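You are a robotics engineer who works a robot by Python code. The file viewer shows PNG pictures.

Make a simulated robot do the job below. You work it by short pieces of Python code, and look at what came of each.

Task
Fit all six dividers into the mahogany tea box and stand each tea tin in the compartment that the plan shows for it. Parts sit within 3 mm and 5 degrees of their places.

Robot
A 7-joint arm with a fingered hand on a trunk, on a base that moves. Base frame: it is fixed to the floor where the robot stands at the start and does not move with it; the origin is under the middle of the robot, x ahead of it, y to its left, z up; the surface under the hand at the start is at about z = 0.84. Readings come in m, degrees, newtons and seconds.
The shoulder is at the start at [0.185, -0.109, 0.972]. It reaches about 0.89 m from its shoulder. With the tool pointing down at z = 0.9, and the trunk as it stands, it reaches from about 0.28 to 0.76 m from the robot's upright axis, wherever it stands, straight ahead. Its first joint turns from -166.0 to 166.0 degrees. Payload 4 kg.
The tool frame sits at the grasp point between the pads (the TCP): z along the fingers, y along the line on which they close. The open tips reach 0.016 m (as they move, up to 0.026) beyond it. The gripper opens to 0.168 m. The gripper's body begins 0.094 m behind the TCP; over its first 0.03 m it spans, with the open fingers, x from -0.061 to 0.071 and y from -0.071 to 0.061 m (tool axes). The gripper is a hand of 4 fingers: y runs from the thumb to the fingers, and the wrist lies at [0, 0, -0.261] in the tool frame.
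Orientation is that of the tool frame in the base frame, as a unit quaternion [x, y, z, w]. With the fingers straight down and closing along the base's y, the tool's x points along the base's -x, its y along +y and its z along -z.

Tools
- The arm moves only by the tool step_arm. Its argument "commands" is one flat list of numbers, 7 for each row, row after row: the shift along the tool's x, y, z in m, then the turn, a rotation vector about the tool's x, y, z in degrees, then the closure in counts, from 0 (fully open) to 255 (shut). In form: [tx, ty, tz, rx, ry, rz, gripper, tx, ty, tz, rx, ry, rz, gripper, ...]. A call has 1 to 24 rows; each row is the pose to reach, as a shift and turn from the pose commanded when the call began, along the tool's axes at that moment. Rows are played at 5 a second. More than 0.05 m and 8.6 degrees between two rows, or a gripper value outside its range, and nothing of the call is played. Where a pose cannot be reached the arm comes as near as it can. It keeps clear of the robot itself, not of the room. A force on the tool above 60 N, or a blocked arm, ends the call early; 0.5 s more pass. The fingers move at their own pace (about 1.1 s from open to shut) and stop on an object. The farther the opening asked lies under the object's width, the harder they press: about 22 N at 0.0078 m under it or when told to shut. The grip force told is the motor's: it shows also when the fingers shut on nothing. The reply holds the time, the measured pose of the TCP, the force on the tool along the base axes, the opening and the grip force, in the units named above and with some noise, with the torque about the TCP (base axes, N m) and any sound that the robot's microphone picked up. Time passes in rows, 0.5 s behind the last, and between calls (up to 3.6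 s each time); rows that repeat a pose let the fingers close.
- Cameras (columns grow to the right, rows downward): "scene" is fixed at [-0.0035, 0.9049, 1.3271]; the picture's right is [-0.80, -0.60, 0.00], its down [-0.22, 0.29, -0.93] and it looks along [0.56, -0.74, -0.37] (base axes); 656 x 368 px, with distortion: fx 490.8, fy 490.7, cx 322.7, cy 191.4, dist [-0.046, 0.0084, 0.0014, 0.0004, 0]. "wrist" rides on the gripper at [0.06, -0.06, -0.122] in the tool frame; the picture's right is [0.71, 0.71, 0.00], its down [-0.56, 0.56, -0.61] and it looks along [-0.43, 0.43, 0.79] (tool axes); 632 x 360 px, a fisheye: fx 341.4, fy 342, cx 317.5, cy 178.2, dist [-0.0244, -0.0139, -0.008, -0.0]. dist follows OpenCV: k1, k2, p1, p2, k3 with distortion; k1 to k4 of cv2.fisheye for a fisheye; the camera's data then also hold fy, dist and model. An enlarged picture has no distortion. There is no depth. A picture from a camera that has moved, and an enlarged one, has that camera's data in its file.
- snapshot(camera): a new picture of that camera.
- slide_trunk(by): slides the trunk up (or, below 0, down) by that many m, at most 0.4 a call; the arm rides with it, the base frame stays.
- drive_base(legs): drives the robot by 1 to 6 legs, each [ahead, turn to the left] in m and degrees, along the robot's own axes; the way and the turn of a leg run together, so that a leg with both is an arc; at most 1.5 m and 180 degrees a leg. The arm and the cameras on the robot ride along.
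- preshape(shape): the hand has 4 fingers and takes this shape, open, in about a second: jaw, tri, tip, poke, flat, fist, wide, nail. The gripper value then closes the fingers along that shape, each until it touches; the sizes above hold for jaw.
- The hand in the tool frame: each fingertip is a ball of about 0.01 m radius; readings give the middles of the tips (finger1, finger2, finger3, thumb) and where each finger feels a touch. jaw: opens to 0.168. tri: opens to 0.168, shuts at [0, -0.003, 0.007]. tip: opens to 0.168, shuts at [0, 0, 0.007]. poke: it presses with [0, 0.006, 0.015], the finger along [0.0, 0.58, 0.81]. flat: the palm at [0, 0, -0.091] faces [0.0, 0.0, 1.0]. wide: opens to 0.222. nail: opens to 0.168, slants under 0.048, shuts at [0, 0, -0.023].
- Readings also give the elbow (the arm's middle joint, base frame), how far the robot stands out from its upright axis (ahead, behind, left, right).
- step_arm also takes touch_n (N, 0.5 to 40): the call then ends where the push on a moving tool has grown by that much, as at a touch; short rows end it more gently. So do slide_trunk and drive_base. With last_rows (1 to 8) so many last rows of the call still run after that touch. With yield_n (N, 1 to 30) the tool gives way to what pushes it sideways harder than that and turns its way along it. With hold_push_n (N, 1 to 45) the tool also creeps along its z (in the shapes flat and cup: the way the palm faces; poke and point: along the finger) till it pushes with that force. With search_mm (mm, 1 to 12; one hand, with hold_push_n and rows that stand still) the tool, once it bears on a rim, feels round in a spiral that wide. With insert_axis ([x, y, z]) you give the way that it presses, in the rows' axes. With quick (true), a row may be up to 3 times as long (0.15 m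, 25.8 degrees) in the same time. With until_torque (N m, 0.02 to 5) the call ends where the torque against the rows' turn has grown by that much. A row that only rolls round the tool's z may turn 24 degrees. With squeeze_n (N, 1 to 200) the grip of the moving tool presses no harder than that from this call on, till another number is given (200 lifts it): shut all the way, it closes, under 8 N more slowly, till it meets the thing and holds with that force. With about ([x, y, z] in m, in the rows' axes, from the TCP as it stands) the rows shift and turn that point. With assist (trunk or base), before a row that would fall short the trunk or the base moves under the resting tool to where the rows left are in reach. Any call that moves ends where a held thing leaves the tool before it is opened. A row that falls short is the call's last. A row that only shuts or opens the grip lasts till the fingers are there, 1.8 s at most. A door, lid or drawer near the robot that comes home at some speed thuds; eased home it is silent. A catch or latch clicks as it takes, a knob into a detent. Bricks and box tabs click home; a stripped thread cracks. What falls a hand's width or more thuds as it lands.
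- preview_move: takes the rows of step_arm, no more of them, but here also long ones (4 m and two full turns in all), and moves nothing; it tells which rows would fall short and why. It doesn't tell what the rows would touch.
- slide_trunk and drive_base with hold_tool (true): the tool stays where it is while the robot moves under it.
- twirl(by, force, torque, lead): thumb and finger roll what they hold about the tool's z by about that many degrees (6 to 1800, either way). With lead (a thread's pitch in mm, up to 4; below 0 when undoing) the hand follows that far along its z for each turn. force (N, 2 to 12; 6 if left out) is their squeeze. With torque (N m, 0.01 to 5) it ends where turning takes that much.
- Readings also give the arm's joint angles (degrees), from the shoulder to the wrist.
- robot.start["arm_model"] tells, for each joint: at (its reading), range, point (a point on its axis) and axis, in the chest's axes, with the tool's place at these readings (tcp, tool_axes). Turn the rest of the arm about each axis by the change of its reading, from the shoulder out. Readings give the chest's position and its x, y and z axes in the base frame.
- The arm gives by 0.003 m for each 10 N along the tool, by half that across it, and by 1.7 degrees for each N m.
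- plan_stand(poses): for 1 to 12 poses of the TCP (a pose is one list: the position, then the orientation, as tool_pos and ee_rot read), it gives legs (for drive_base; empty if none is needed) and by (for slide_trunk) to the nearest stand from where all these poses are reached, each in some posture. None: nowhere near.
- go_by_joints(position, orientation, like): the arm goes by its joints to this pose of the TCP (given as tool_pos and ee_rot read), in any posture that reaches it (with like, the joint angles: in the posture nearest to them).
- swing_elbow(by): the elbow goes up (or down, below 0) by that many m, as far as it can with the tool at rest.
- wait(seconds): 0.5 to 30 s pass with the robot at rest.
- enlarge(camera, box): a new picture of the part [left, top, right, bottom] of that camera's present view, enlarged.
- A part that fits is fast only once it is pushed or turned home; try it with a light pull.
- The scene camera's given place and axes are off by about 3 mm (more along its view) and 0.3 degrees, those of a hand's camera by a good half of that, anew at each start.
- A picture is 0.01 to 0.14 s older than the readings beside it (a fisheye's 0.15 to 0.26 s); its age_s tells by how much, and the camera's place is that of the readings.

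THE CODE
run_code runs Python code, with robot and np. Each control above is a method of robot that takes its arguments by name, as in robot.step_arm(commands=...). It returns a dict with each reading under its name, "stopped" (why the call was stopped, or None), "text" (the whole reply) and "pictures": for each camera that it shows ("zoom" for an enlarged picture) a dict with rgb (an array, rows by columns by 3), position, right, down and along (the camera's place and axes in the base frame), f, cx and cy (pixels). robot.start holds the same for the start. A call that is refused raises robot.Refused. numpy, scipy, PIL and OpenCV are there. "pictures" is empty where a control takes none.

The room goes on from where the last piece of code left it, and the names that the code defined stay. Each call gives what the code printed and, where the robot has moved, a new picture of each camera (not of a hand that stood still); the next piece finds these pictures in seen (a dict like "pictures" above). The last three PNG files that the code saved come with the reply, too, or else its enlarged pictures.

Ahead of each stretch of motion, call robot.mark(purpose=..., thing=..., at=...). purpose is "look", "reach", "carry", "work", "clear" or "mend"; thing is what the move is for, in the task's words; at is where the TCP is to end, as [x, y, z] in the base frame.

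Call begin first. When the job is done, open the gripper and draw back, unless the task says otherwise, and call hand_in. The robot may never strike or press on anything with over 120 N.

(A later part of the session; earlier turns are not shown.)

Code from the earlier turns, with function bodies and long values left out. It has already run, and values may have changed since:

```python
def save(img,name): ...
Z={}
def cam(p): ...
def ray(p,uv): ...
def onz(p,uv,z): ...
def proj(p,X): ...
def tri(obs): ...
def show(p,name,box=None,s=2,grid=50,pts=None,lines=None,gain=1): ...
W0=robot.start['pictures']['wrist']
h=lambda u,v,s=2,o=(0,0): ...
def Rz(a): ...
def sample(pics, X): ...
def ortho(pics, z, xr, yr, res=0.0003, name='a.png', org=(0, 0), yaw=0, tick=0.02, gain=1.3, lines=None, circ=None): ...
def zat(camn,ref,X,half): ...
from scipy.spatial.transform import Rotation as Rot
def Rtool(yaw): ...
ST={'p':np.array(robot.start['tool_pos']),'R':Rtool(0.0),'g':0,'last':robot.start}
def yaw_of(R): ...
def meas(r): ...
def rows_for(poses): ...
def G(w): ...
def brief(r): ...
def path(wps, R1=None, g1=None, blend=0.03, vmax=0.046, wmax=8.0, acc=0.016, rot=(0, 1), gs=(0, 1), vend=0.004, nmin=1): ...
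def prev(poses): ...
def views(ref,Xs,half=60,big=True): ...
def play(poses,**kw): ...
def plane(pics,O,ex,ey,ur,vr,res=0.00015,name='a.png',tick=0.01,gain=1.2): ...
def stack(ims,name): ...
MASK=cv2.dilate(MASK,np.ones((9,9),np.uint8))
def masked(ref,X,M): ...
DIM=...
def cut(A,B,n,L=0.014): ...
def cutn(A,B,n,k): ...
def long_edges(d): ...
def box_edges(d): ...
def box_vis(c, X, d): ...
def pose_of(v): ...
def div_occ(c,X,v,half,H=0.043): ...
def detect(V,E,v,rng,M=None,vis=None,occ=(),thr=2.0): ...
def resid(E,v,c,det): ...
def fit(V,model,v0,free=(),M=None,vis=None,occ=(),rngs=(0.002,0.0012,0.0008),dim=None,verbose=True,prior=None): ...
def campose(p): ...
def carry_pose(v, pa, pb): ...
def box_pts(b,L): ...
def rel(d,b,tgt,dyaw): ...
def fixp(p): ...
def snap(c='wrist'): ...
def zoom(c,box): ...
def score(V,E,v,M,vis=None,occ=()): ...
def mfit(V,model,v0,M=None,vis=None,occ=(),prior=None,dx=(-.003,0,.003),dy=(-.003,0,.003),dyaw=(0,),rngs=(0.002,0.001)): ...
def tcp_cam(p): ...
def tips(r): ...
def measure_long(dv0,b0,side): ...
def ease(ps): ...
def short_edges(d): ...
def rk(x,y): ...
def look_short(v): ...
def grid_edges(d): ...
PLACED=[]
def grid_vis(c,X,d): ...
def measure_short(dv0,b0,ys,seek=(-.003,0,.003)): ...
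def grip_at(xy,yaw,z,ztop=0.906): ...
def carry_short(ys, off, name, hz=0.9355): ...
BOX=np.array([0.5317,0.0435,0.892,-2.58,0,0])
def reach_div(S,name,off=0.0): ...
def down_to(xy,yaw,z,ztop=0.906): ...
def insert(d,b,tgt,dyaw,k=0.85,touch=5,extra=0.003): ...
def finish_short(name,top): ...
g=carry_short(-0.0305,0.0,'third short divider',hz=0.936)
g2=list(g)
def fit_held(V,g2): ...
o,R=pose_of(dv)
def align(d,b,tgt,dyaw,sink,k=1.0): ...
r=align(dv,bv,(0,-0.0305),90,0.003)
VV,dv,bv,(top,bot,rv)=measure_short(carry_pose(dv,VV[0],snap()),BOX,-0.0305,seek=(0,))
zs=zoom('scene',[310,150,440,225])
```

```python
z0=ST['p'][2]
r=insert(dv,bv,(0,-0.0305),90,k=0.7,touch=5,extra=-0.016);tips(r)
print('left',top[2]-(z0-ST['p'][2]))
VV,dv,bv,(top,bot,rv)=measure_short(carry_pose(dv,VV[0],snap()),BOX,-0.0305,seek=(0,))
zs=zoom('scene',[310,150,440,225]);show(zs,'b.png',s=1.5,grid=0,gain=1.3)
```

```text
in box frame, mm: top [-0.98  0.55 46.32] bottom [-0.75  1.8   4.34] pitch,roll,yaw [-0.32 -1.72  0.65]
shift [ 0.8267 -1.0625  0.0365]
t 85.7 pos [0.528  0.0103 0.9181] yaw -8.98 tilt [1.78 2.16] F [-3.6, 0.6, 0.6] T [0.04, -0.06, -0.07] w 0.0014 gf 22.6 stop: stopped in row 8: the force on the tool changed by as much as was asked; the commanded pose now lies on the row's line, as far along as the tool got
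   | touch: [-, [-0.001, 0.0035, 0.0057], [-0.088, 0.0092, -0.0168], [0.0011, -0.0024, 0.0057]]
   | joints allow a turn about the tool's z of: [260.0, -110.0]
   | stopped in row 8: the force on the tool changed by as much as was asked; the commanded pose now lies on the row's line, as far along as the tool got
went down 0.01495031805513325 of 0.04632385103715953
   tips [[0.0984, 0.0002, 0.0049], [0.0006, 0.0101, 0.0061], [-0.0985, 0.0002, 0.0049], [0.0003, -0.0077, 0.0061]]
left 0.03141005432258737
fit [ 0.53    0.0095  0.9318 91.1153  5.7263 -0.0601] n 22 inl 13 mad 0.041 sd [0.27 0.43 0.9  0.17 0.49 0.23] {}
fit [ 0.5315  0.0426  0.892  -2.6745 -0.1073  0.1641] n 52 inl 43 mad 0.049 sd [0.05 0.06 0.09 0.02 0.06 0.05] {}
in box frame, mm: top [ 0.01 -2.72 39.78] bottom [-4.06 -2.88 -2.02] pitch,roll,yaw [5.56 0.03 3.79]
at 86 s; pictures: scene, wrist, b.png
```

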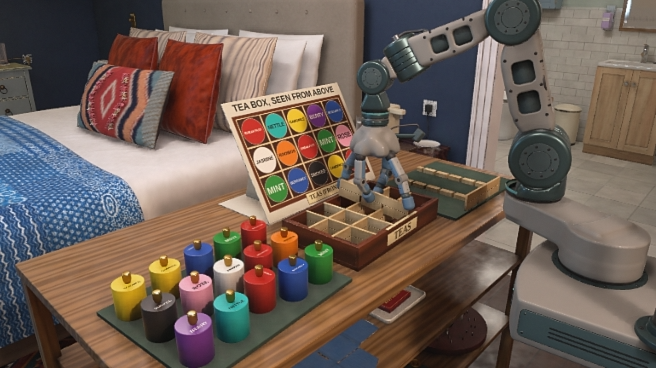

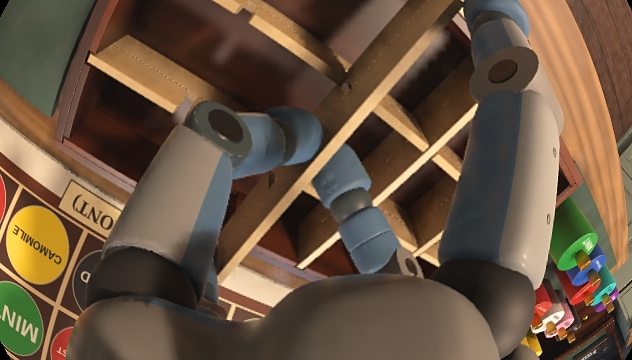

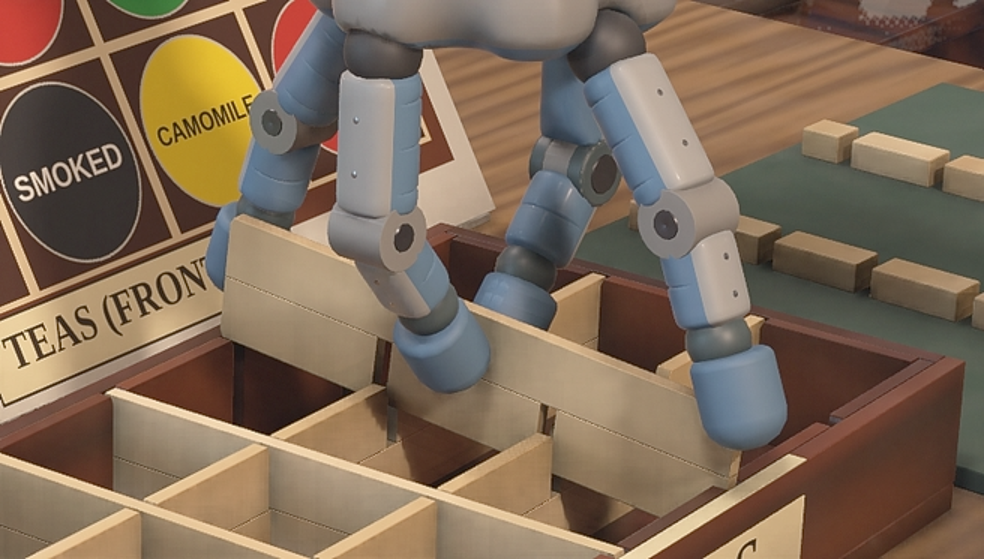

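```python
best=None
for pit in(4,6,8):
  for dz in(-.003,0,.003):
    g2=np.r_[box_pts(bv,[(0.002,-0.0305,0.033+dz)])[0],bv[3]+90,pit,0]
    try: v=mfit(VV,short_edges,g2,M=MASK,dx=(-.002,0,.002),dy=(-.003,0,.003),rngs=(0.003,0.002,0.001))
    except Exception as e: continue
    s=score(VV,short_edges(DIM),v,MASK)
    if best is None or s>best[0]: best=(s,v)
dv=best[1];print(best);rel(dv,bv,(0,-0.0305),90)
o,R=pose_of(dv);ob,Rb=pose_of(bv)
for y in(-.0933,-.0305,.0305,.0933): print(y,((Rb.T@(o+R@[0,y,-.042]-ob))*1e3).round(1))
stack([plane(VV,o-R[:,0]*0.0025,-R[:,1],R[:,2],(-0.11,0.11),(-0.06,0.012),res=0.00018,name=None)],'a.png')
zs=zoom('scene',[325,170,385,210]);show(zs,'b.png',s=1.5,grid=0,gain=1.4)
zs=zoom('scene',[370,185,430,225]);show(zs,'c.png',s=1.5,grid=0,gain=1.4)
```

```text
fit [ 0.5344  0.0036  0.9379 94.32   18.1315 -6.0389] n 16 inl 12 mad 0.021 sd [0.14 0.25 0.5  0.16 0.46 0.17] {}
fit [  0.4647  -0.0074   0.9574  88.2979  -6.587  -20.3084] n 22 inl 22 mad 0.011 sd [1.56 0.66 1.68 0.32 1.61 0.1 ] {}
fit [ 0.5279  0.0119  0.9248 87.5071 -5.448   0.0838] n 38 inl 37 mad 0.022 sd [0.17 0.13 0.29 0.11 0.27 0.1 ] {}
fit [ 0.5221 -0.0044  0.9655 95.4259 20.8786 -5.2362] n 13 inl 11 mad 0.068 sd [0.46 0.51 1.   0.14 0.38 0.27] {}
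fit [ 0.5304  0.0037  0.9387 94.1619 17.318  -5.5833] n 12 inl 8 mad 0.027 sd [0.57 1.08 2.28 0.18 0.47 0.48] {}
fit [ 0.5301  0.004   0.9466 91.4989 12.676  -3.4273] n 12 inl 9 mad 0.052 sd [0.56 2.44 4.88 0.95 2.45 1.6 ] {}
fit [ 0.5362  0.0074  0.9267 90.6768 15.302  -6.6309] n 11 inl 9 mad 0.031 sd [0.1  0.56 1.15 0.22 0.63 0.4 ] {}
fit [  0.5078  -0.0096   0.9624  88.4127  -5.9808 -20.3138] n 24 inl 24 mad 0.011 sd [197.95   9.4   20.94   0.27   1.32   0.09] {}
fit [ 0.5525  0.0161  0.9201 91.6566 11.4789  1.7656] n 15 inl 9 mad 0.049 sd [0.66 0.84 1.73 0.25 0.63 0.45] {}
(33.21597773729845, array([ 0.5279,  0.0119,  0.9248, 87.5071, -5.448 ,  0.0838]))
in box frame, mm: top [-2.18 -0.41 32.73] bottom [ 1.93 -0.38 -9.07] pitch,roll,yaw [-5.61 -0.03  0.18]
-0.0933 [ 94.8 -30.6   0.1]
-0.0305 [ 32.3 -30.8  -6.1]
0.0305 [-28.4 -31.  -12.1]
0.0933 [-90.9 -31.2 -18.2]
at 86 s; pictures: a.png, b.png, c.png
```

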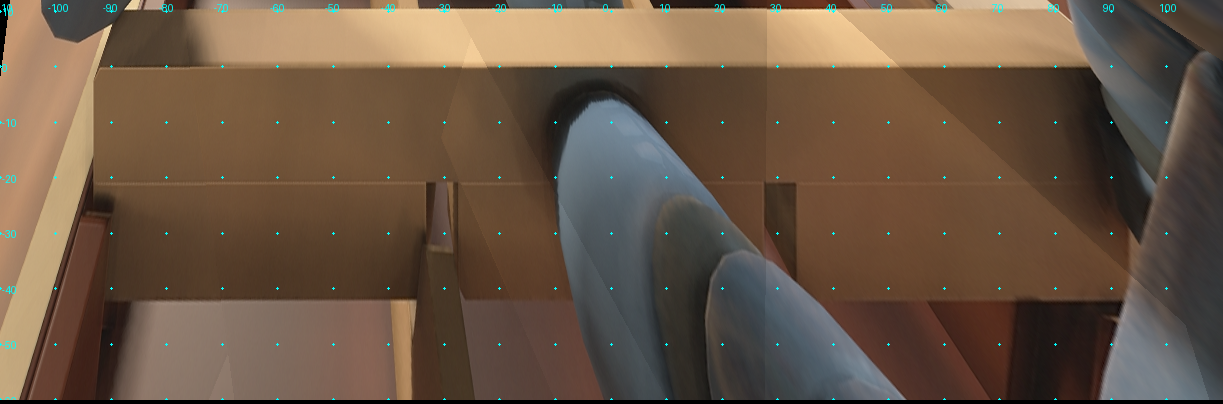

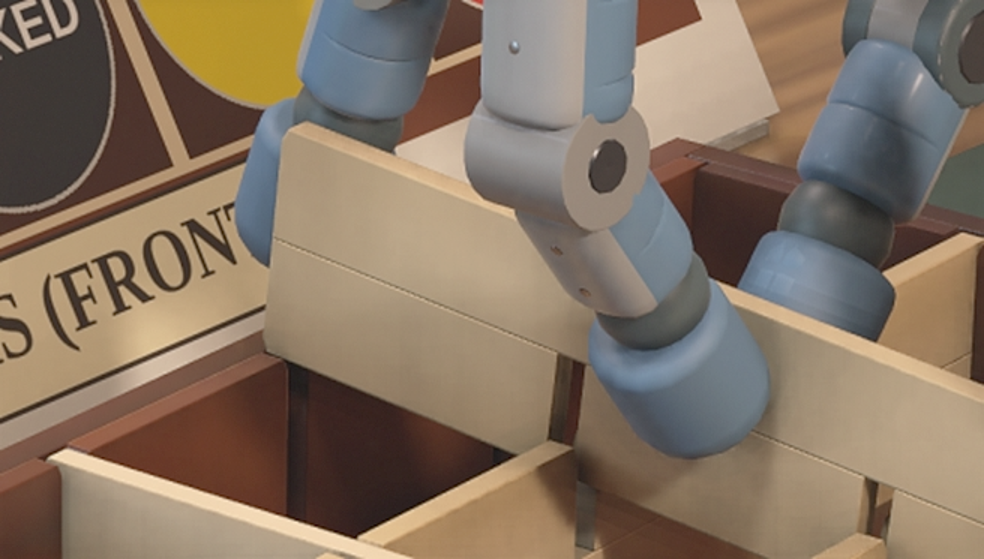

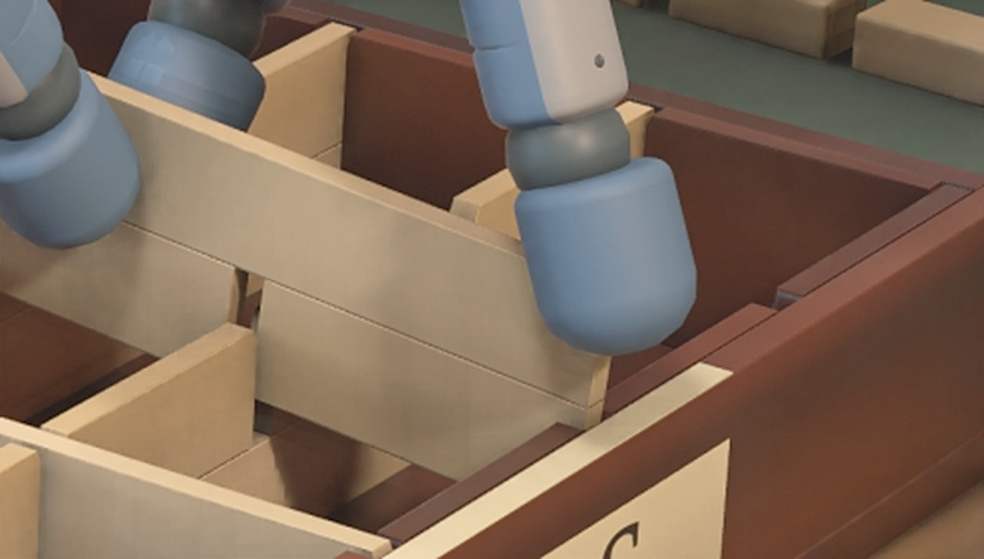

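```python
tp=tcp_cam(VV[0])[0];piv=ob+Rb@[0.0948,-0.0305,0];ps=[]
for f in(0.3,0.7,0.95,1,1):
    D=Rot.from_rotvec(Rb[:,1]*3.4*f,degrees=True).as_matrix()
    ps.append((ST['p']+(piv+D@(tp-piv)-tp)+Rb@np.array([-0.0022,0.0002,0.0003])*f,D@ST['R'],255))
robot.mark(purpose='mend',thing='third short divider',at=list(ps[-1][0]))
r=play(ps,touch_n=8);tips(r)
def corners(dv,bv):
    o,R=pose_of(dv);ob,Rb=pose_of(bv)
    print('lower corners',[((Rb.T@(o+R@[0,y,-.042]-ob))*1e3).round(1) for y in(-.0933,.0933)])
VV,dv,bv,(top,bot,rv)=measure_short(carry_pose(dv,VV[0],snap()),BOX,-0.0305);corners(dv,bv)
zs=zoom('scene',[325,165,425,225]);show(zs,'b.png',s=1.5,grid=0,gain=1.4)
```

```text
t 86.8 pos [0.531  0.0108 0.9256] yaw -9.25 tilt [1.97 5.82] F [-2.4, 0.3, -0.5] T [0.08, 0.01, -0.08] w 0.0014 gf 22.3 stop: None
   | touch: [-, [-0.0007, 0.0041, 0.0058], [-0.0886, 0.0091, -0.0169], [0.0006, -0.0023, 0.0064]]
   | joints allow a turn about the tool's z of: [260.0, -110.0]
   tips [[0.0984, 0.0002, 0.0049], [0.0006, 0.0101, 0.0061], [-0.0985, 0.0002, 0.0049], [0.0003, -0.0077, 0.0061]]
fit [ 0.5293  0.012   0.9298 87.7562 -1.8089 -0.2121] n 36 inl 36 mad 0.028 sd [0.15 0.11 0.24 0.11 0.28 0.09] {}
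fit [ 0.5308  0.0429  0.892  -2.5544 -0.3762  0.5391] n 60 inl 47 mad 0.047 sd [0.04 0.06 0.08 0.02 0.06 0.05] {}
in box frame, mm: top [-0.43 -0.63 37.55] bottom [ 1.29 -0.2  -4.41] pitch,roll,yaw [-2.35 -0.59  0.31]
lower corners [array([ 94.5, -30.2,  -0.6]), array([-91.9, -31.2,  -8.2])]
at 87 s; pictures: scene, wrist, b.png
```

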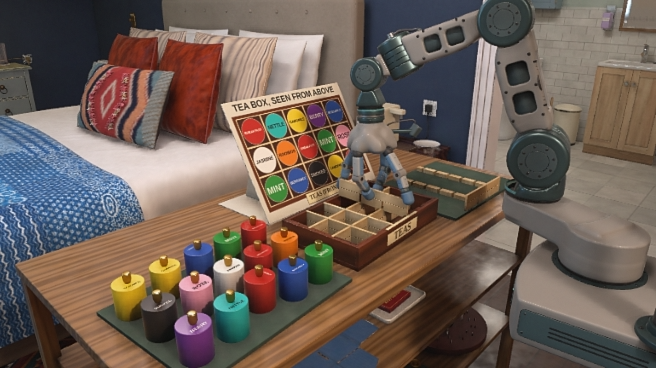

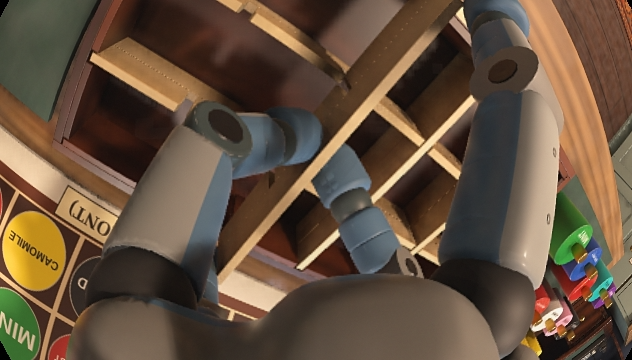

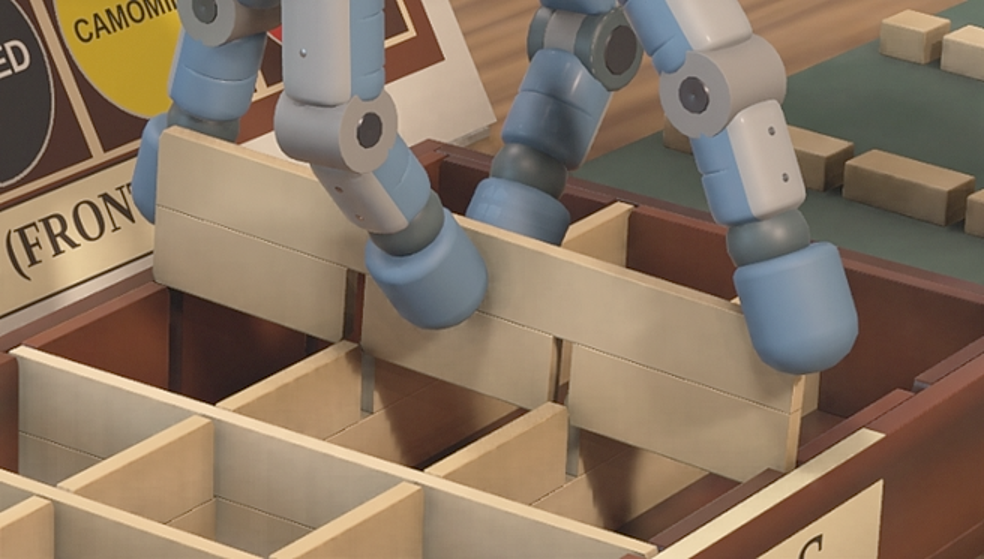

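```python
print(ST['p'],yaw_of(ST['R']))
D=Rot.from_rotvec(Rb[:,1]*0.8,degrees=True).as_matrix()
p1=ST['p']+Rb@[-0.0016,0.0003,0];R1=D@ST['R']
ps=[(p1-[0,0,d],R1,255) for d in(0,0.001,0.003,0.006,0.009,0.012)]
r=play(ps,touch_n=5);tips(r)
VV,dv,bv,(top,bot,rv)=measure_short(carry_pose(dv,VV[0],snap()),BOX,-0.0305);corners(dv,bv)
zs=zoom('scene',[325,165,425,225]);show(zs,'b.png',s=1.5,grid=0,gain=1.4)
```

```text
[0.5303 0.0111 0.924 ] -9.174149437404212
t 88.5 pos [0.5303 0.0111 0.9193] yaw -9.36 tilt [1.91 6.52] F [3.6, 0.3, 0.3] T [-0.01, -0.07, 0.0] w 0.0014 gf 21.8 stop: stopped in row 6: the force on the tool changed by as much as was asked; the commanded pose now lies on the row's line, as far along as the tool got
   | touch: [[0.0923, -0.0074, 0.0042], [-0.0009, 0.0037, 0.0055], [-0.0889, 0.0108, -0.0136], [0.0006, -0.0021, 0.007]]
   | joints allow a turn about the tool's z of: [260.0, -120.0]
   | stopped in row 6: the force on the tool changed by as much as was asked; the commanded pose now lies on the row's line, as far along as the tool got
   tips [[0.0984, 0.0002, 0.0049], [0.0006, 0.0101, 0.0061], [-0.0985, 0.0002, 0.0049], [0.0003, -0.0077, 0.0061]]
fit [ 0.5293  0.0125  0.9257 87.6362  1.3541 -0.0625] n 35 inl 35 mad 0.020 sd [0.14 0.11 0.24 0.11 0.25 0.09] {}
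fit [ 0.5305  0.0431  0.8923 -2.6515 -0.3079  0.2745] n 59 inl 48 mad 0.059 sd [0.04 0.06 0.09 0.02 0.07 0.05] {}
in box frame, mm: top [ 0.08 -0.35 33.2 ] bottom [-0.71 -0.09 -8.79] pitch,roll,yaw [ 1.08 -0.37  0.29]
lower corners [array([ 92.6, -30.1, -10.5]), array([-94. , -31.1,  -7. ])]
at 89 s; pictures: scene, wrist, b.png
```

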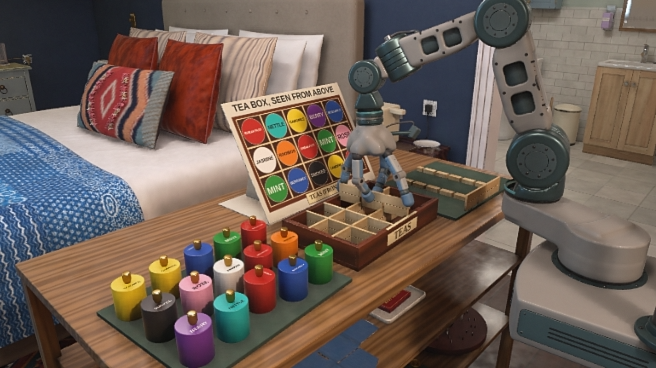

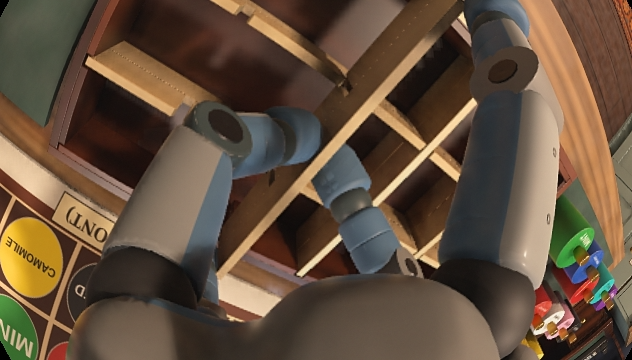

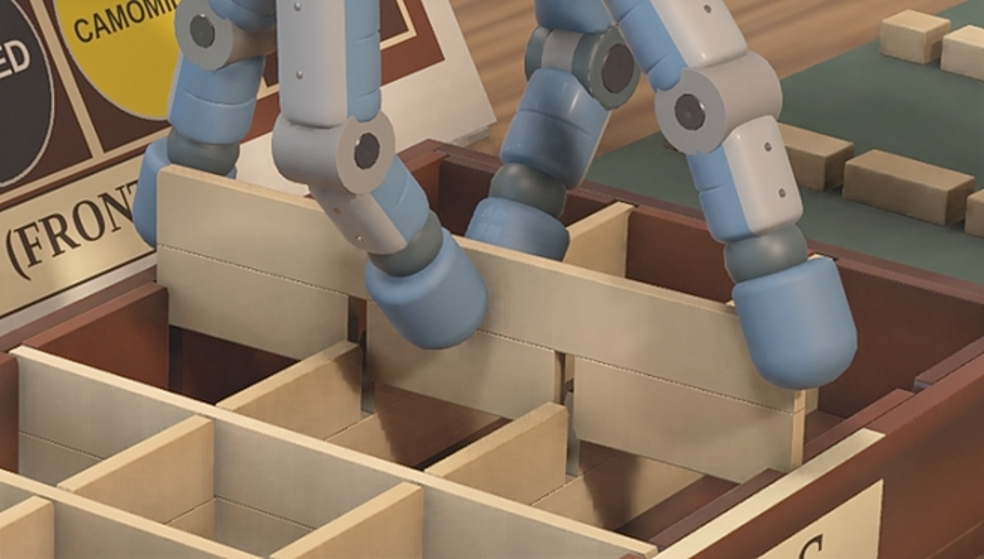

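```python
p1=ST['p']+Rb@[0.0009,0,-0.0015]
robot.mark(purpose='clear',thing='third short divider',at=list(p1))
r=play([(p1,ST['R'],255),(p1,ST['R'],G(0.018))]);tips(r)
zs=zoom('scene',[325,165,425,225]);show(zs,'b.png',s=1.5,grid=0,gain=1.4)
```

```text
t 90.0 pos [0.5302 0.0121 0.9185] yaw -9.24 tilt [1.92 6.63] F [-0.4, -1.0, -0.1] T [-0.03, -0.01, 0.02] w 0.0181 gf 0.2 stop: None
   | joints allow a turn about the tool's z of: [260.0, -120.0]
   tips [[0.1217, 0.0006, -0.0096], [0.0, 0.0177, 0.0071], [-0.1221, 0.0003, -0.011], [0.0003, -0.0178, 0.006]]
at 90 s; pictures: scene, wrist, b.png
```

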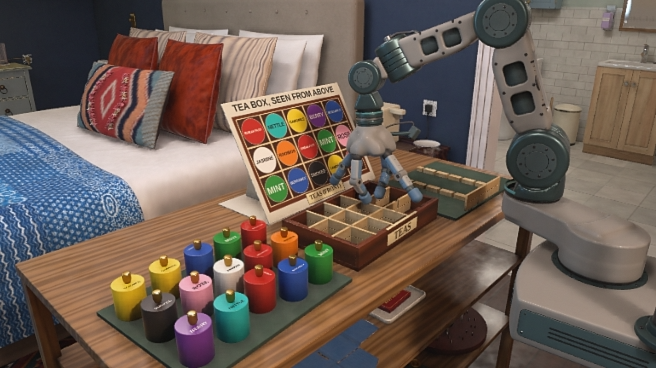

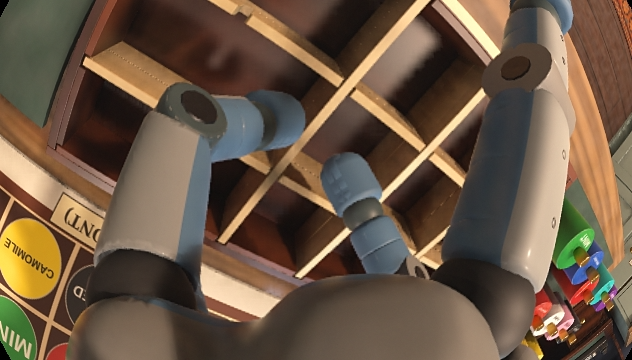

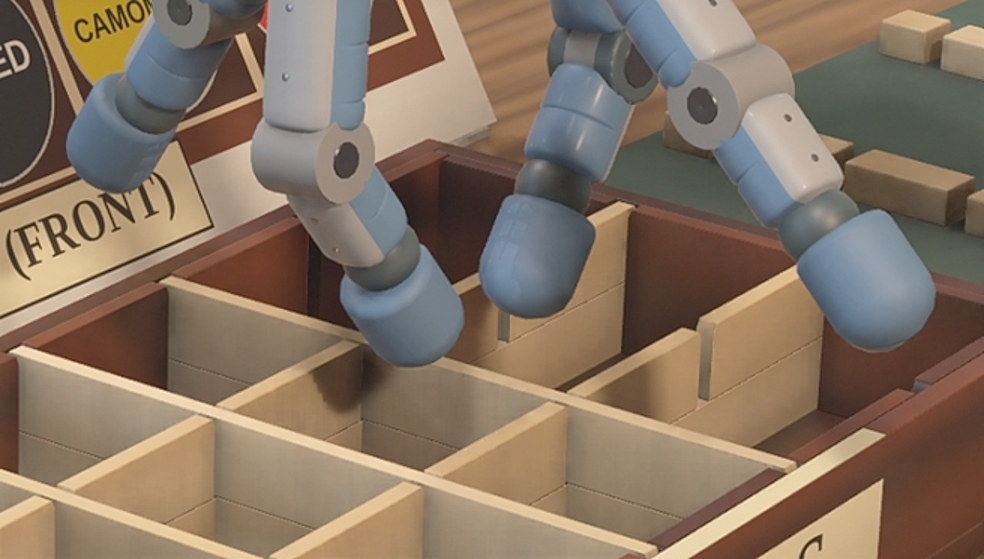

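```python
PLACED.append(-0.0305)
S4=np.r_[rk(-0.1628,0.036),0.8895,-5.95,0,0];print(S4)
V16,s4,xy,yaw=reach_div(S4,'last short divider')
ortho(V16,0.8895,(-0.2,-0.11),(-0.08,0.16),res=0.00025,org=(0.53,-0.325),yaw=-6.25)
```

```text
[ 0.3721 -0.2715  0.8895 -5.95    0.      0.    ]
t 93.3 pos [ 0.3713 -0.2712  0.91  ] yaw -95.84 tilt [0. 0.] F [0.3, 0.1, 0.0] T [0.0, -0.06, -0.01] w 0.0179 gf 0.0 stop: None
   | joints allow a turn about the tool's z of: [220.0, -150.0]
   tips [[0.1237, 0.0001, -0.0119], [0.0, 0.0177, 0.0071], [-0.1234, -0.0004, -0.0135], [0.0003, -0.0178, 0.006]]
fit [ 0.3704 -0.2714  0.8876 -5.8    -0.0288 -0.2654] n 25 inl 29 mad 0.020 sd [0.13 0.16 0.33 0.12 0.26 0.1 ] {}
correction mm [-1.1547 -0.6523] yaw -0.0052474601622236605
at 93 s; pictures: scene, wrist, a.png
```

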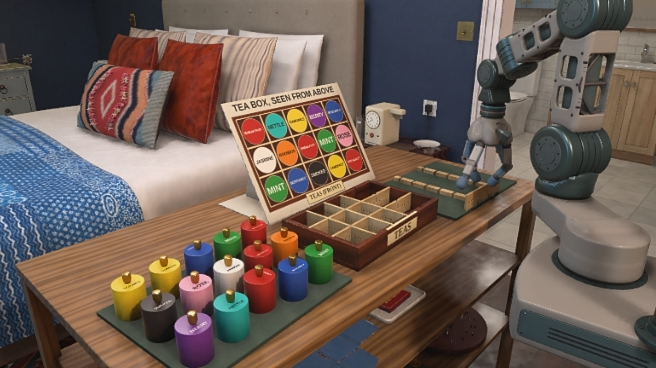

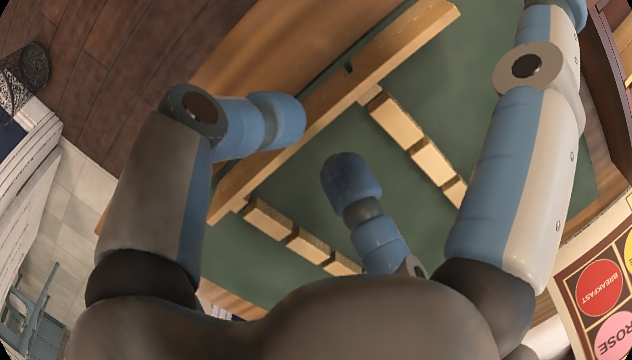

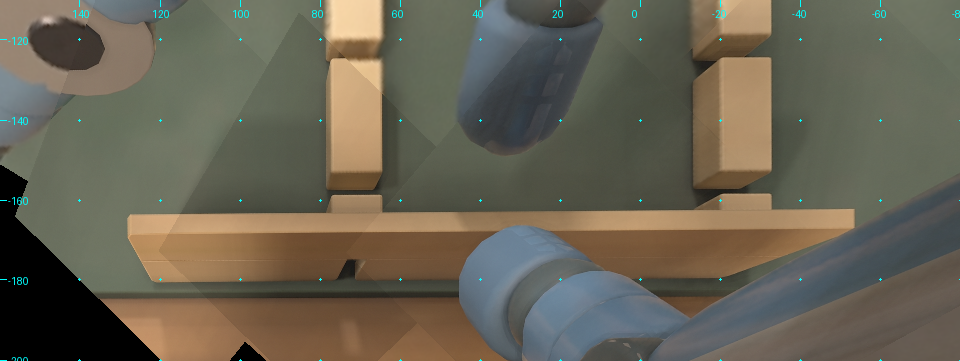

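```python
down_to(xy+[-0.0005,0],yaw,0.886)
r=play([(ST['p'],ST['R'],255)],squeeze_n=9);tips(r)
```

```text
t 94.9 pos [ 0.3699 -0.2712  0.8851] yaw -95.84 tilt [-0.08  0.09] F [-0.7, 0.2, 0.1] T [0.01, -0.01, 0.0] w 0.0179 gf 0.0 stop: None
   | joints allow a turn about the tool's z of: [220.0, -150.0]
t 96.4 pos [ 0.3698 -0.2712  0.8851] yaw -95.84 tilt [-0.08  0.09] F [-0.2, 0.6, 0.6] T [0.01, -0.02, -0.02] w 0.0029 gf 9.2 stop: None
   | mean force: [0.13, -0.21, 0.32]
   | touch: [-, [-0.0008, 0.0021, 0.0063], -, [0.0006, -0.0034, 0.0059]]
   | joints allow a turn about the tool's z of: [220.0, -150.0]
   tips [[0.1147, 0.0002, -0.0053], [-0.0002, 0.0088, 0.0053], [-0.1163, 0.0002, -0.0046], [-0.0001, -0.0099, 0.0064]]
at 96 s; pictures: scene, wrist
```

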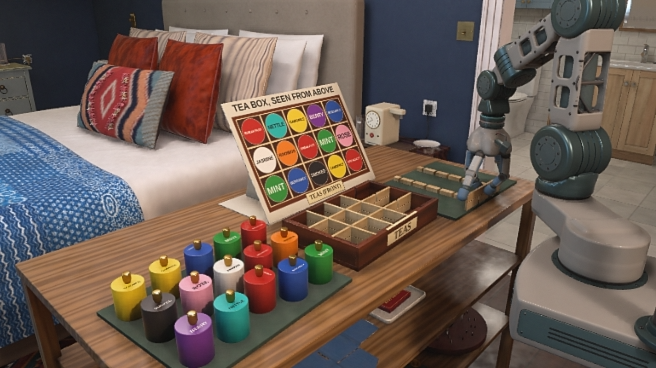

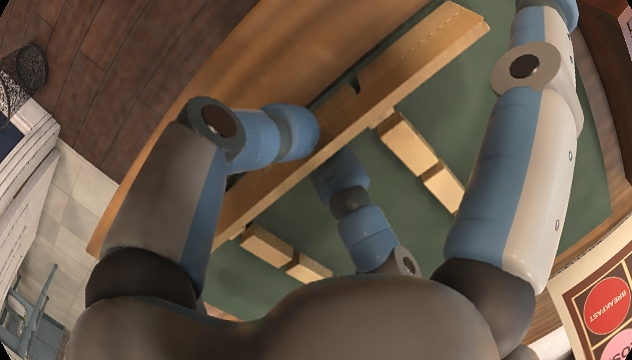

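```python
g=carry_short(-0.0915,0.0,'last short divider',hz=0.936)
VV,dv,bv,(top,bot,rv)=measure_short(g,BOX,-0.0915);corners(dv,bv)
o,R=pose_of(dv)
stack([ortho(VV,bv[2],(-0.12,0.12),(-0.2,0.1),res=0.0004,org=bv[:2],yaw=bv[3],name=None),plane(VV,o-R[:,0]*0.0025,-R[:,1],R[:,2],(-0.11,0.11),(-0.05,0.012),res=0.00022,name=None)],'a.png')
```

```text
17 rows
t 100.0 pos [ 0.527  -0.0462  0.9355] yaw -2.75 tilt [-0.23 -0.11] F [0.0, 0.4, -0.5] T [0.0, 0.01, -0.01] w 0.0018 gf 8.9 stop: None
   | touch: [[0.0915, 0.0004, -0.0048], [-0.0003, 0.0026, 0.0064], [-0.094, -0.0002, -0.0026], [0.0, -0.0036, 0.0055]]
   | joints allow a turn about the tool's z of: [270.0, -90.0]
   tips [[0.1033, -0.0003, 0.002], [-0.0003, 0.0086, 0.0075], [-0.1048, -0.0007, 0.0021], [-0.0001, -0.0099, 0.0064]]
fit [ 0.526  -0.0486  0.9398 87.1913  0.4191  0.795 ] n 27 inl 26 mad 0.016 sd [0.21 0.16 0.34 0.18 0.35 0.11] {}
fit [ 0.5304  0.0422  0.8906 -2.6161  0.3622  0.2462] n 45 inl 37 mad 0.054 sd [0.06 0.06 0.16 0.04 0.14 0.07] {}
in box frame, mm: top [-0.51  0.91 49.82] bottom [-0.64  0.07  7.83] pitch,roll,yaw [ 0.17  1.16 -0.2 ]
lower corners [array([ 92.7, -91.8,   7.6]), array([-93.9, -91.1,   8.1])]
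at 100 s; pictures: scene, wrist, a.png
```

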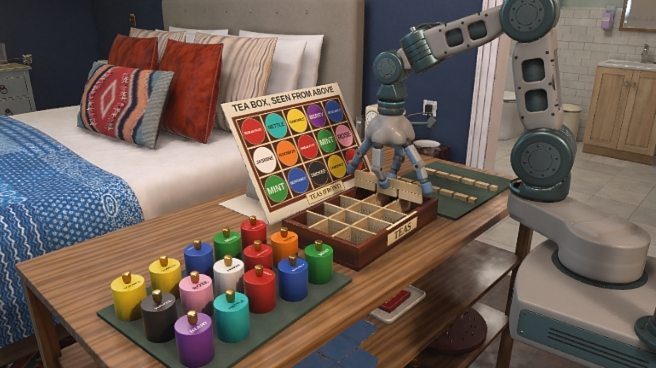

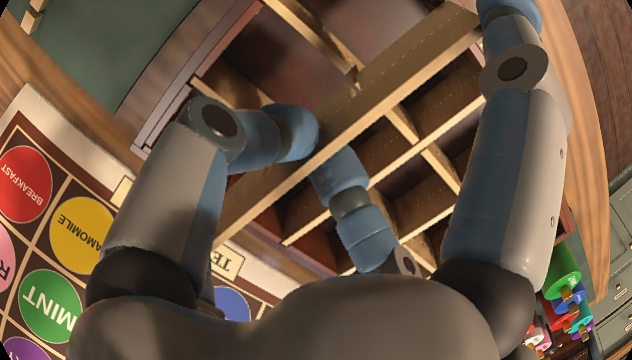

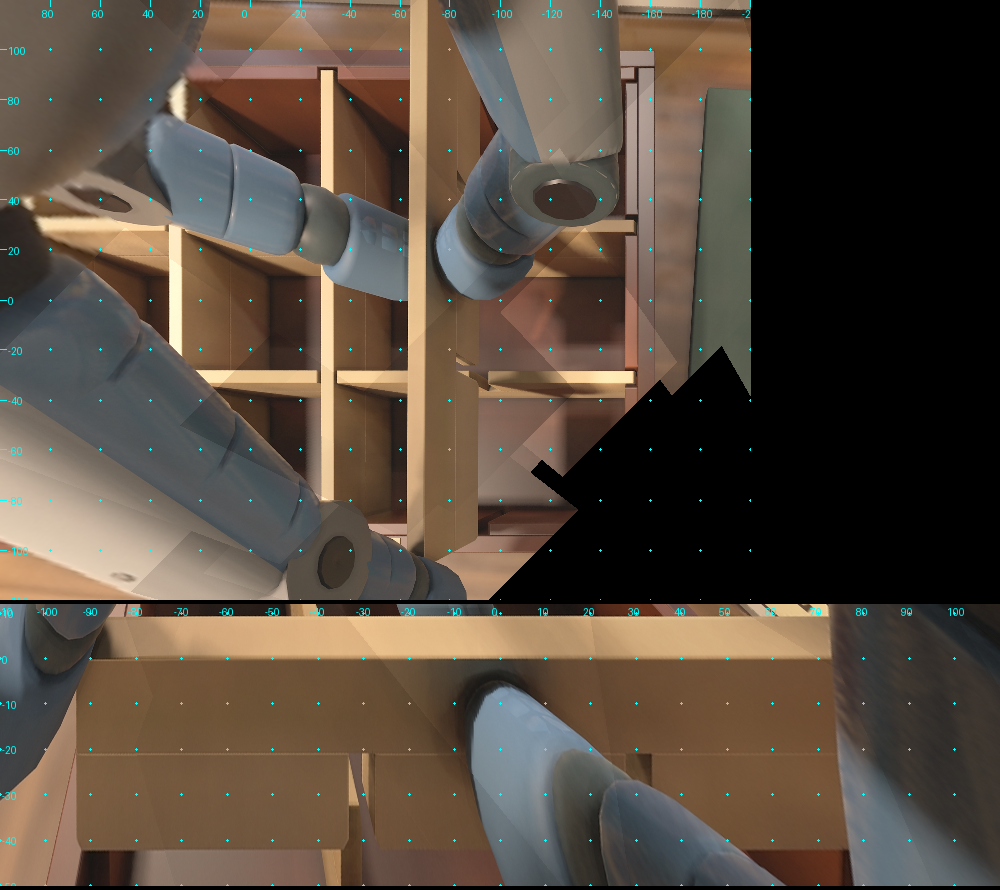

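```python
YS=-0.0915;finish_short('last short divider',top)
```

```text
in box frame, mm: top [-0.51  0.91 49.82] bottom [-0.64  0.07  7.83] pitch,roll,yaw [ 0.17  1.16 -0.2 ]
shift [ 0.5081 -0.7293  0.0077]
t 102.4 pos [ 0.5279 -0.0474  0.9011] yaw -2.52 tilt [ 0.91 -0.13] F [0.0, -1.5, 0.1] T [-0.01, 0.1, 0.02] w 0.0018 gf 8.8 stop: None
   | touch: [[0.0934, 0.0006, -0.0009], [-0.0006, 0.0014, 0.0059], [-0.094, -0.0006, -0.0034], [0.0, -0.0029, 0.0063]]
   | joints allow a turn about the tool's z of: [270.0, -90.0]
went down 0.03532166778420032 of 0.04982166778420026
left 0.014507677016592044
t 103.7 pos [ 0.528  -0.0474  0.901 ] yaw -2.52 tilt [ 0.91 -0.25] F [-0.1, -0.3, -0.2] T [0.0, -0.01, -0.03] w 0.018 gf 0.2 stop: None
   | mean force: [0.09, -0.04, 0.41]
   | joints allow a turn about the tool's z of: [270.0, -90.0]
   tips [[0.1232, 0.0007, -0.0122], [-0.0005, 0.0186, 0.0061], [-0.1214, 0.0, -0.0104], [0.0005, -0.0189, 0.0065]]
at 104 s; pictures: scene, wrist, a.png
```

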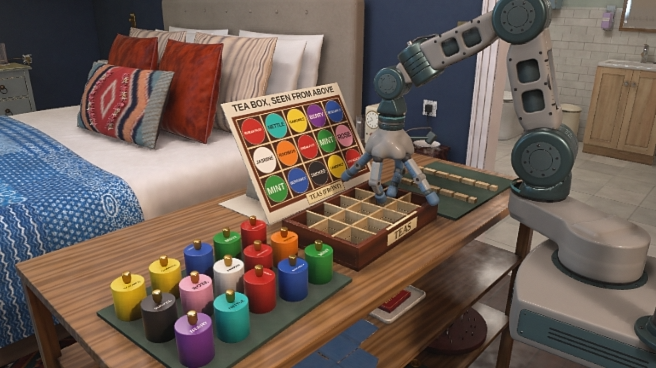

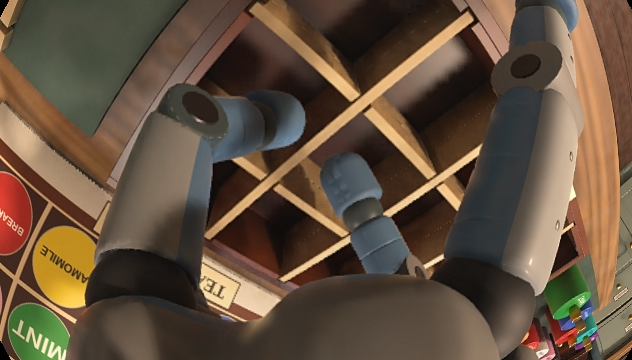

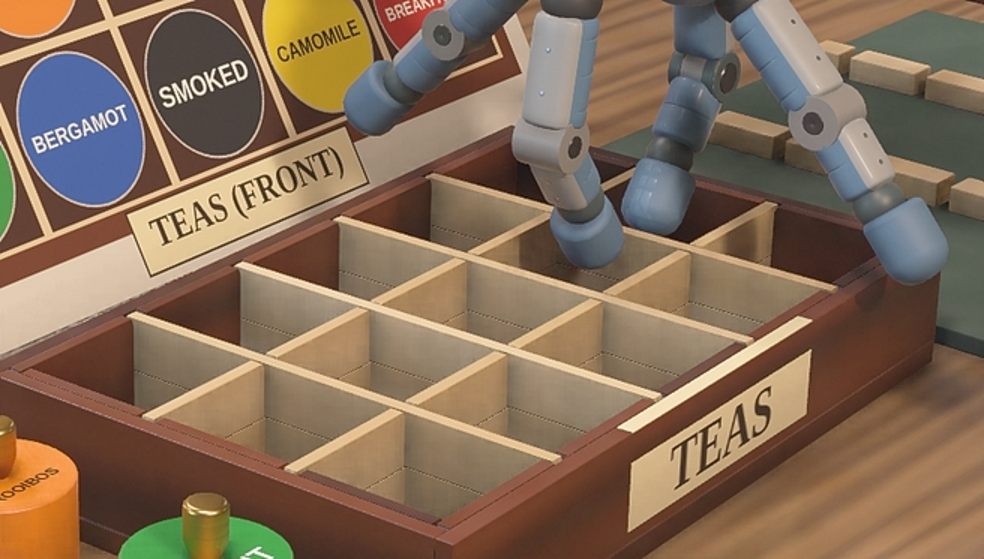

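```python
PLACED.append(-0.0915)
za=zoom('scene',[330,170,656,368]);show(za,'a.png',gain=1.5)
show(W0,'b.png',box=[440,0,632,360],s=3,gain=1.4)
print(ST['last']['stands out'],ST['last']['joint angles'])
```

```text
[0.664, 0.255, 0.267, 0.267] [32.1, -38.2, 9.1, 117.7, -1.4, 52.8, -80.2]
at 104 s; pictures: a.png, b.png
```

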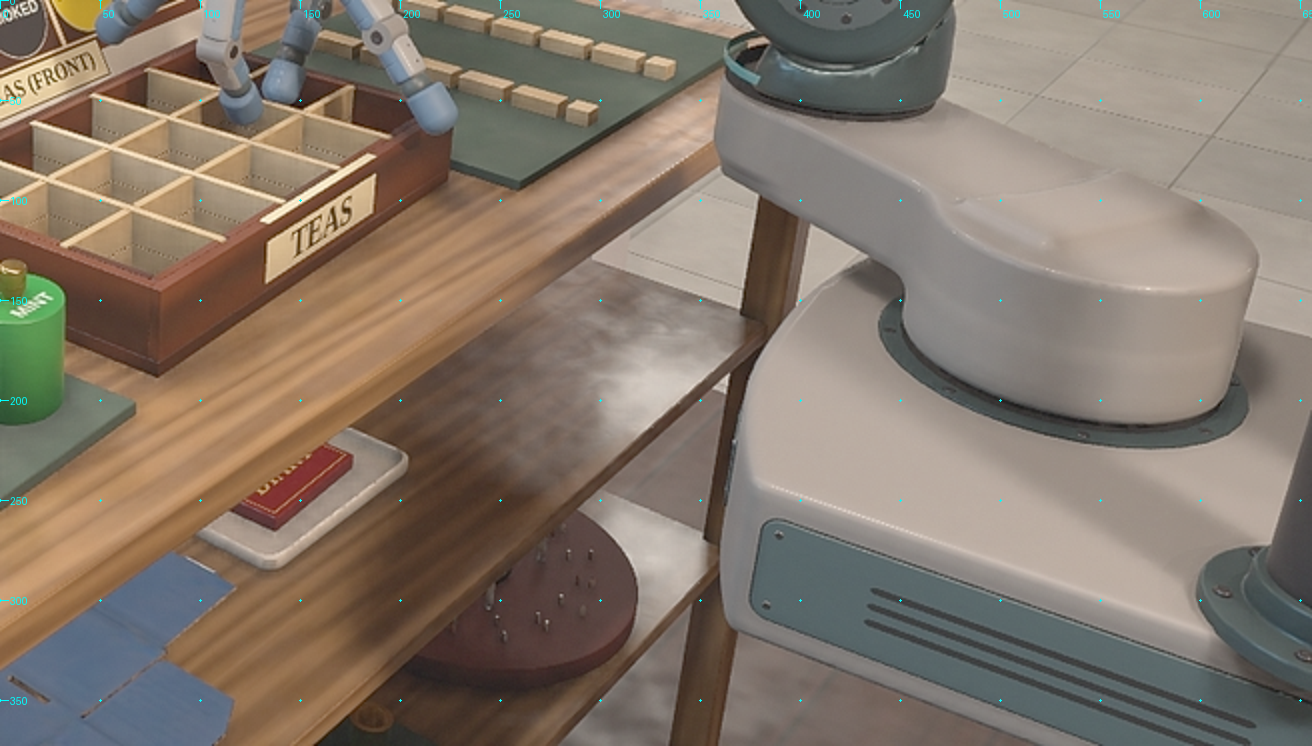

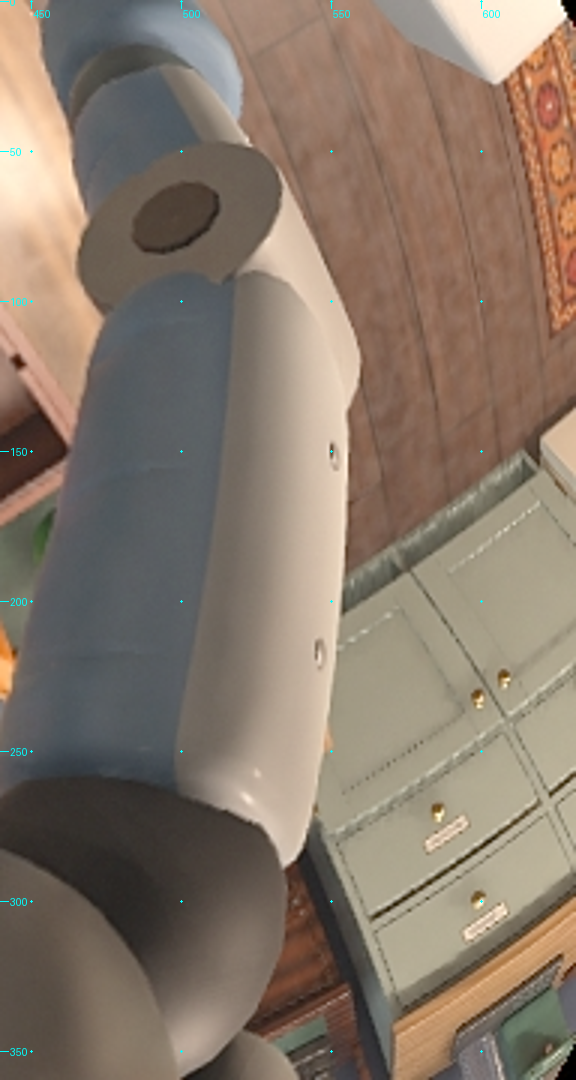

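```python
print('table edge',onz(za,[h(0,645),h(400,370),h(715,148)],0.841))
c,d=ray(za,[h(765,330),h(315,745),h(720,565),h(560,735)])
for x in(0.32,0.34,0.36): print(x,[(c+k*(x-c[0])/k[0]).round(3) for k in d])
print('deck corner',*tri([(Z['wbox'],h(1058,150)),(za,h(752,487))]))
print('dresser foot',onz(W0,[(615,151),(556,188)],0.0))
print('white corner',onz(W0,[(605,27)],0.0),onz(W0,[(605,27)],0.2),onz(W0,[(605,27)],0.3))
Wn=snap();zb=zoom('wrist',[520,0,632,120]);show(zb,'a.png',s=1.2,gain=1.4)
import itertools
def q(y): return list(Rot.from_matrix(Rtool(y)).as_quat())
for x,y in((0.65,0.28),(0.652,0.35),(0.657,0.41),(0.572,0.42),(0.572,0.49),(0.49,0.56),(0.572,0.56)):
    t=robot.preview_move(commands=rows_for([((x,y,0.99),Rtool(0),0),((x,y,0.915),Rtool(0),0)]))['text'].split('\n')[0];print(x,y,t[:150])
```

```text
table edge [[ 0.3691  0.4311  0.841 ]
 [ 0.3367  0.1335  0.841 ]
 [ 0.2982 -0.2564  0.841 ]]
0.32 [array([ 0.32 , -0.59 ,  0.545]), array([0.32 , 0.235, 0.677]), array([ 0.32, -0.57,  0.31]), array([ 0.32 , -0.165,  0.401])]
0.34 [array([ 0.34 , -0.682,  0.497]), array([0.34 , 0.194, 0.637]), array([ 0.34 , -0.662,  0.247]), array([ 0.34 , -0.231,  0.344])]
0.36 [array([ 0.36 , -0.774,  0.449]), array([0.36 , 0.153, 0.596]), array([ 0.36 , -0.753,  0.184]), array([ 0.36 , -0.298,  0.286])]
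deck corner [0.2497 0.0298 0.7574] [0.0697, 0.0697]
dresser foot [[-0.3435  1.7382  0.    ]
 [ 0.1734  1.6269  0.    ]]
white corner [-0.5263  0.9101  0.    ] [-0.3743  0.7467  0.2   ] [-0.2984  0.665   0.3   ]
0.65 0.28 every row is in reach
0.652 0.35 would fall short: row 1 (row 1: the arm can't take that pose from this posture; short by 0.005 m and 0.0 degrees; another posture of the arm reaches t
0.657 0.41 would fall short: row 1, 2 (row 1: the arm can't take that pose from this posture; short by 0.05 m and 0.0 degrees; no clear posture reaches the last 
0.572 0.42 every row is in reach
0.572 0.49 would fall short: row 1, 2 (row 1: the arm can't take that pose from this posture; short by 0.033 m and 0.0 degrees; the last pose is in reach with th
0.49 0.56 would fall short: row 1, 2 (row 1: the arm can't take that pose from this posture; short by 0.03 m and 0.0 degrees; another posture of the arm reaches
0.572 0.56 would fall short: row 1, 2 (row 1: the arm can't take that pose from this posture; short by 0.093 m and 0.0 degrees; no clear posture reaches the last
at 104 s; pictures: scene, wrist, a.png
```

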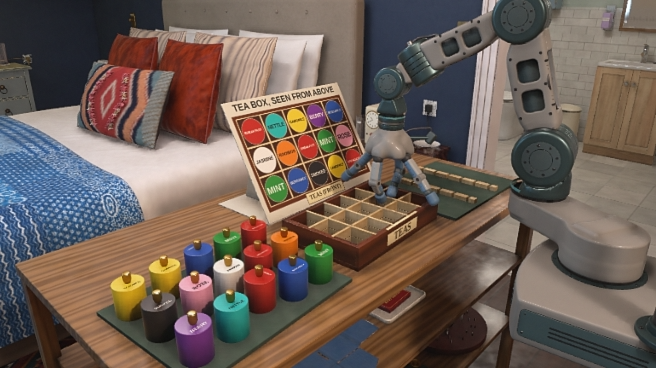

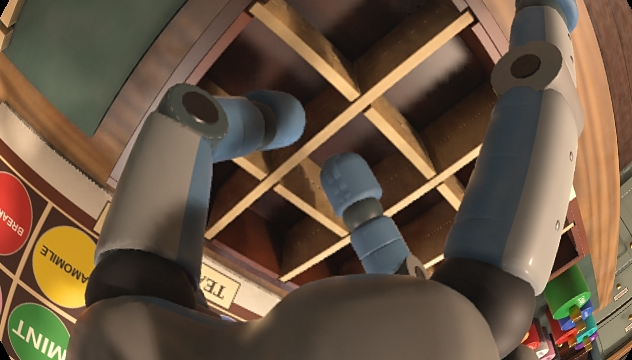

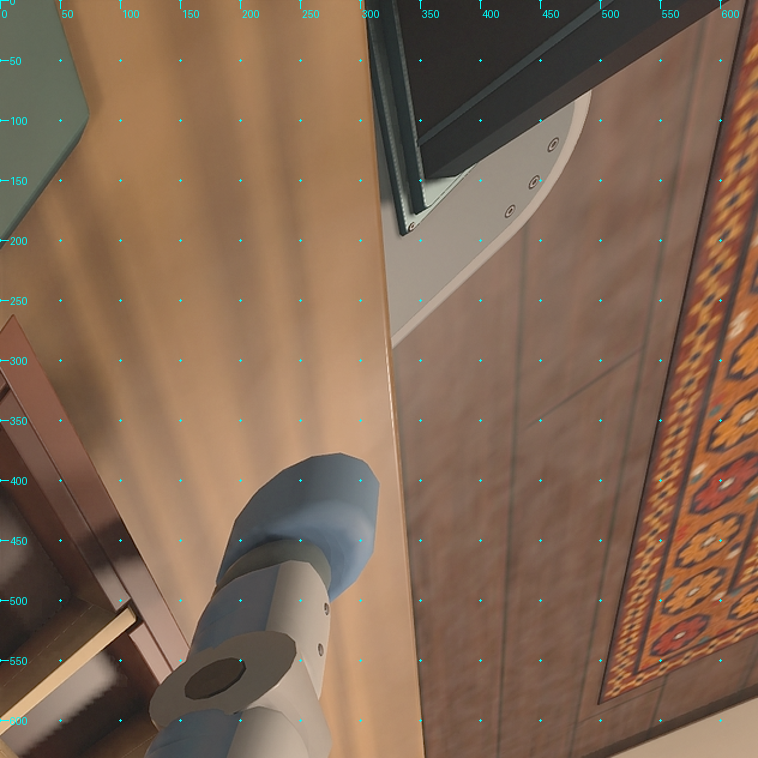

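```python
print(tri([(W0,(605,27)),(za,h(735,630))]),tri([(W0,(605,27)),(za,h(752,487))]))
c,d=ray(za,[h(1065,368)]);d=d[0];t=(np.array([0.06,0])-c[:2])@d[:2]/(d[:2]@d[:2]);print('ring',c+t*d)
zt=(c+t*d)[2]
print('torso top outline',onz(za,[h(752,487),h(745,400),h(790,320),h(860,262),h(1312,690)],zt))
for z in(0.25,0.3): print('base plate',z,onz(zb,[h(392,345,1.2),h(520,232,1.2),h(570,165,1.2),h(592,95,1.2)],z))
print('rug',onz(zb,[h(600,703,1.2),h(745,0,1.2)],0),'white',onz(zb,[h(610,757,1.2),h(757,700,1.2)],0))
for y in (0.0,):
  P=[[x,yy,z]+q(0) for x,yy in((0.657,0.56),(0.49,0.565),(0.587,-0.082),(0.465,-0.076)) for z in(0.915,1.0)]
  print(robot.plan_stand(poses=P)['text'])
```

```text
(array([0.1238, 0.2268, 0.8385]), [0.0119, 0.0119]) (array([0.1439, 0.1914, 0.8799]), [0.0016, 0.0016])
ring [ 0.0556 -0.0003  0.8793]
torso top outline [[ 0.1453  0.192   0.8793]
 [ 0.1694  0.1221  0.8793]
 [ 0.1748  0.0308  0.8793]
 [ 0.1632 -0.0577  0.8793]
 [-0.0565  0.2002  0.8793]]
base plate 0.25 [[-0.0766  0.2199  0.25  ]
 [-0.1947  0.2269  0.25  ]
 [-0.2349  0.2098  0.25  ]
 [-0.2513  0.1711  0.25  ]]
base plate 0.3 [[-0.0418  0.1988  0.3   ]
 [-0.1522  0.2054  0.3   ]
 [-0.1898  0.1894  0.3   ]
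 [-0.2052  0.1532  0.3   ]]
rug [[-0.4887  1.4915  0.    ]
 [-0.6122  0.3139  0.    ]] white [[-0.5086  1.751   0.    ]
 [-0.774   1.7944  0.    ]]
legs: [[0.0, 78.7], [0.3824, 0.0], [0.0, -78.7]]
by: 0.0
at 104 s; pictures: scene, wrist
```

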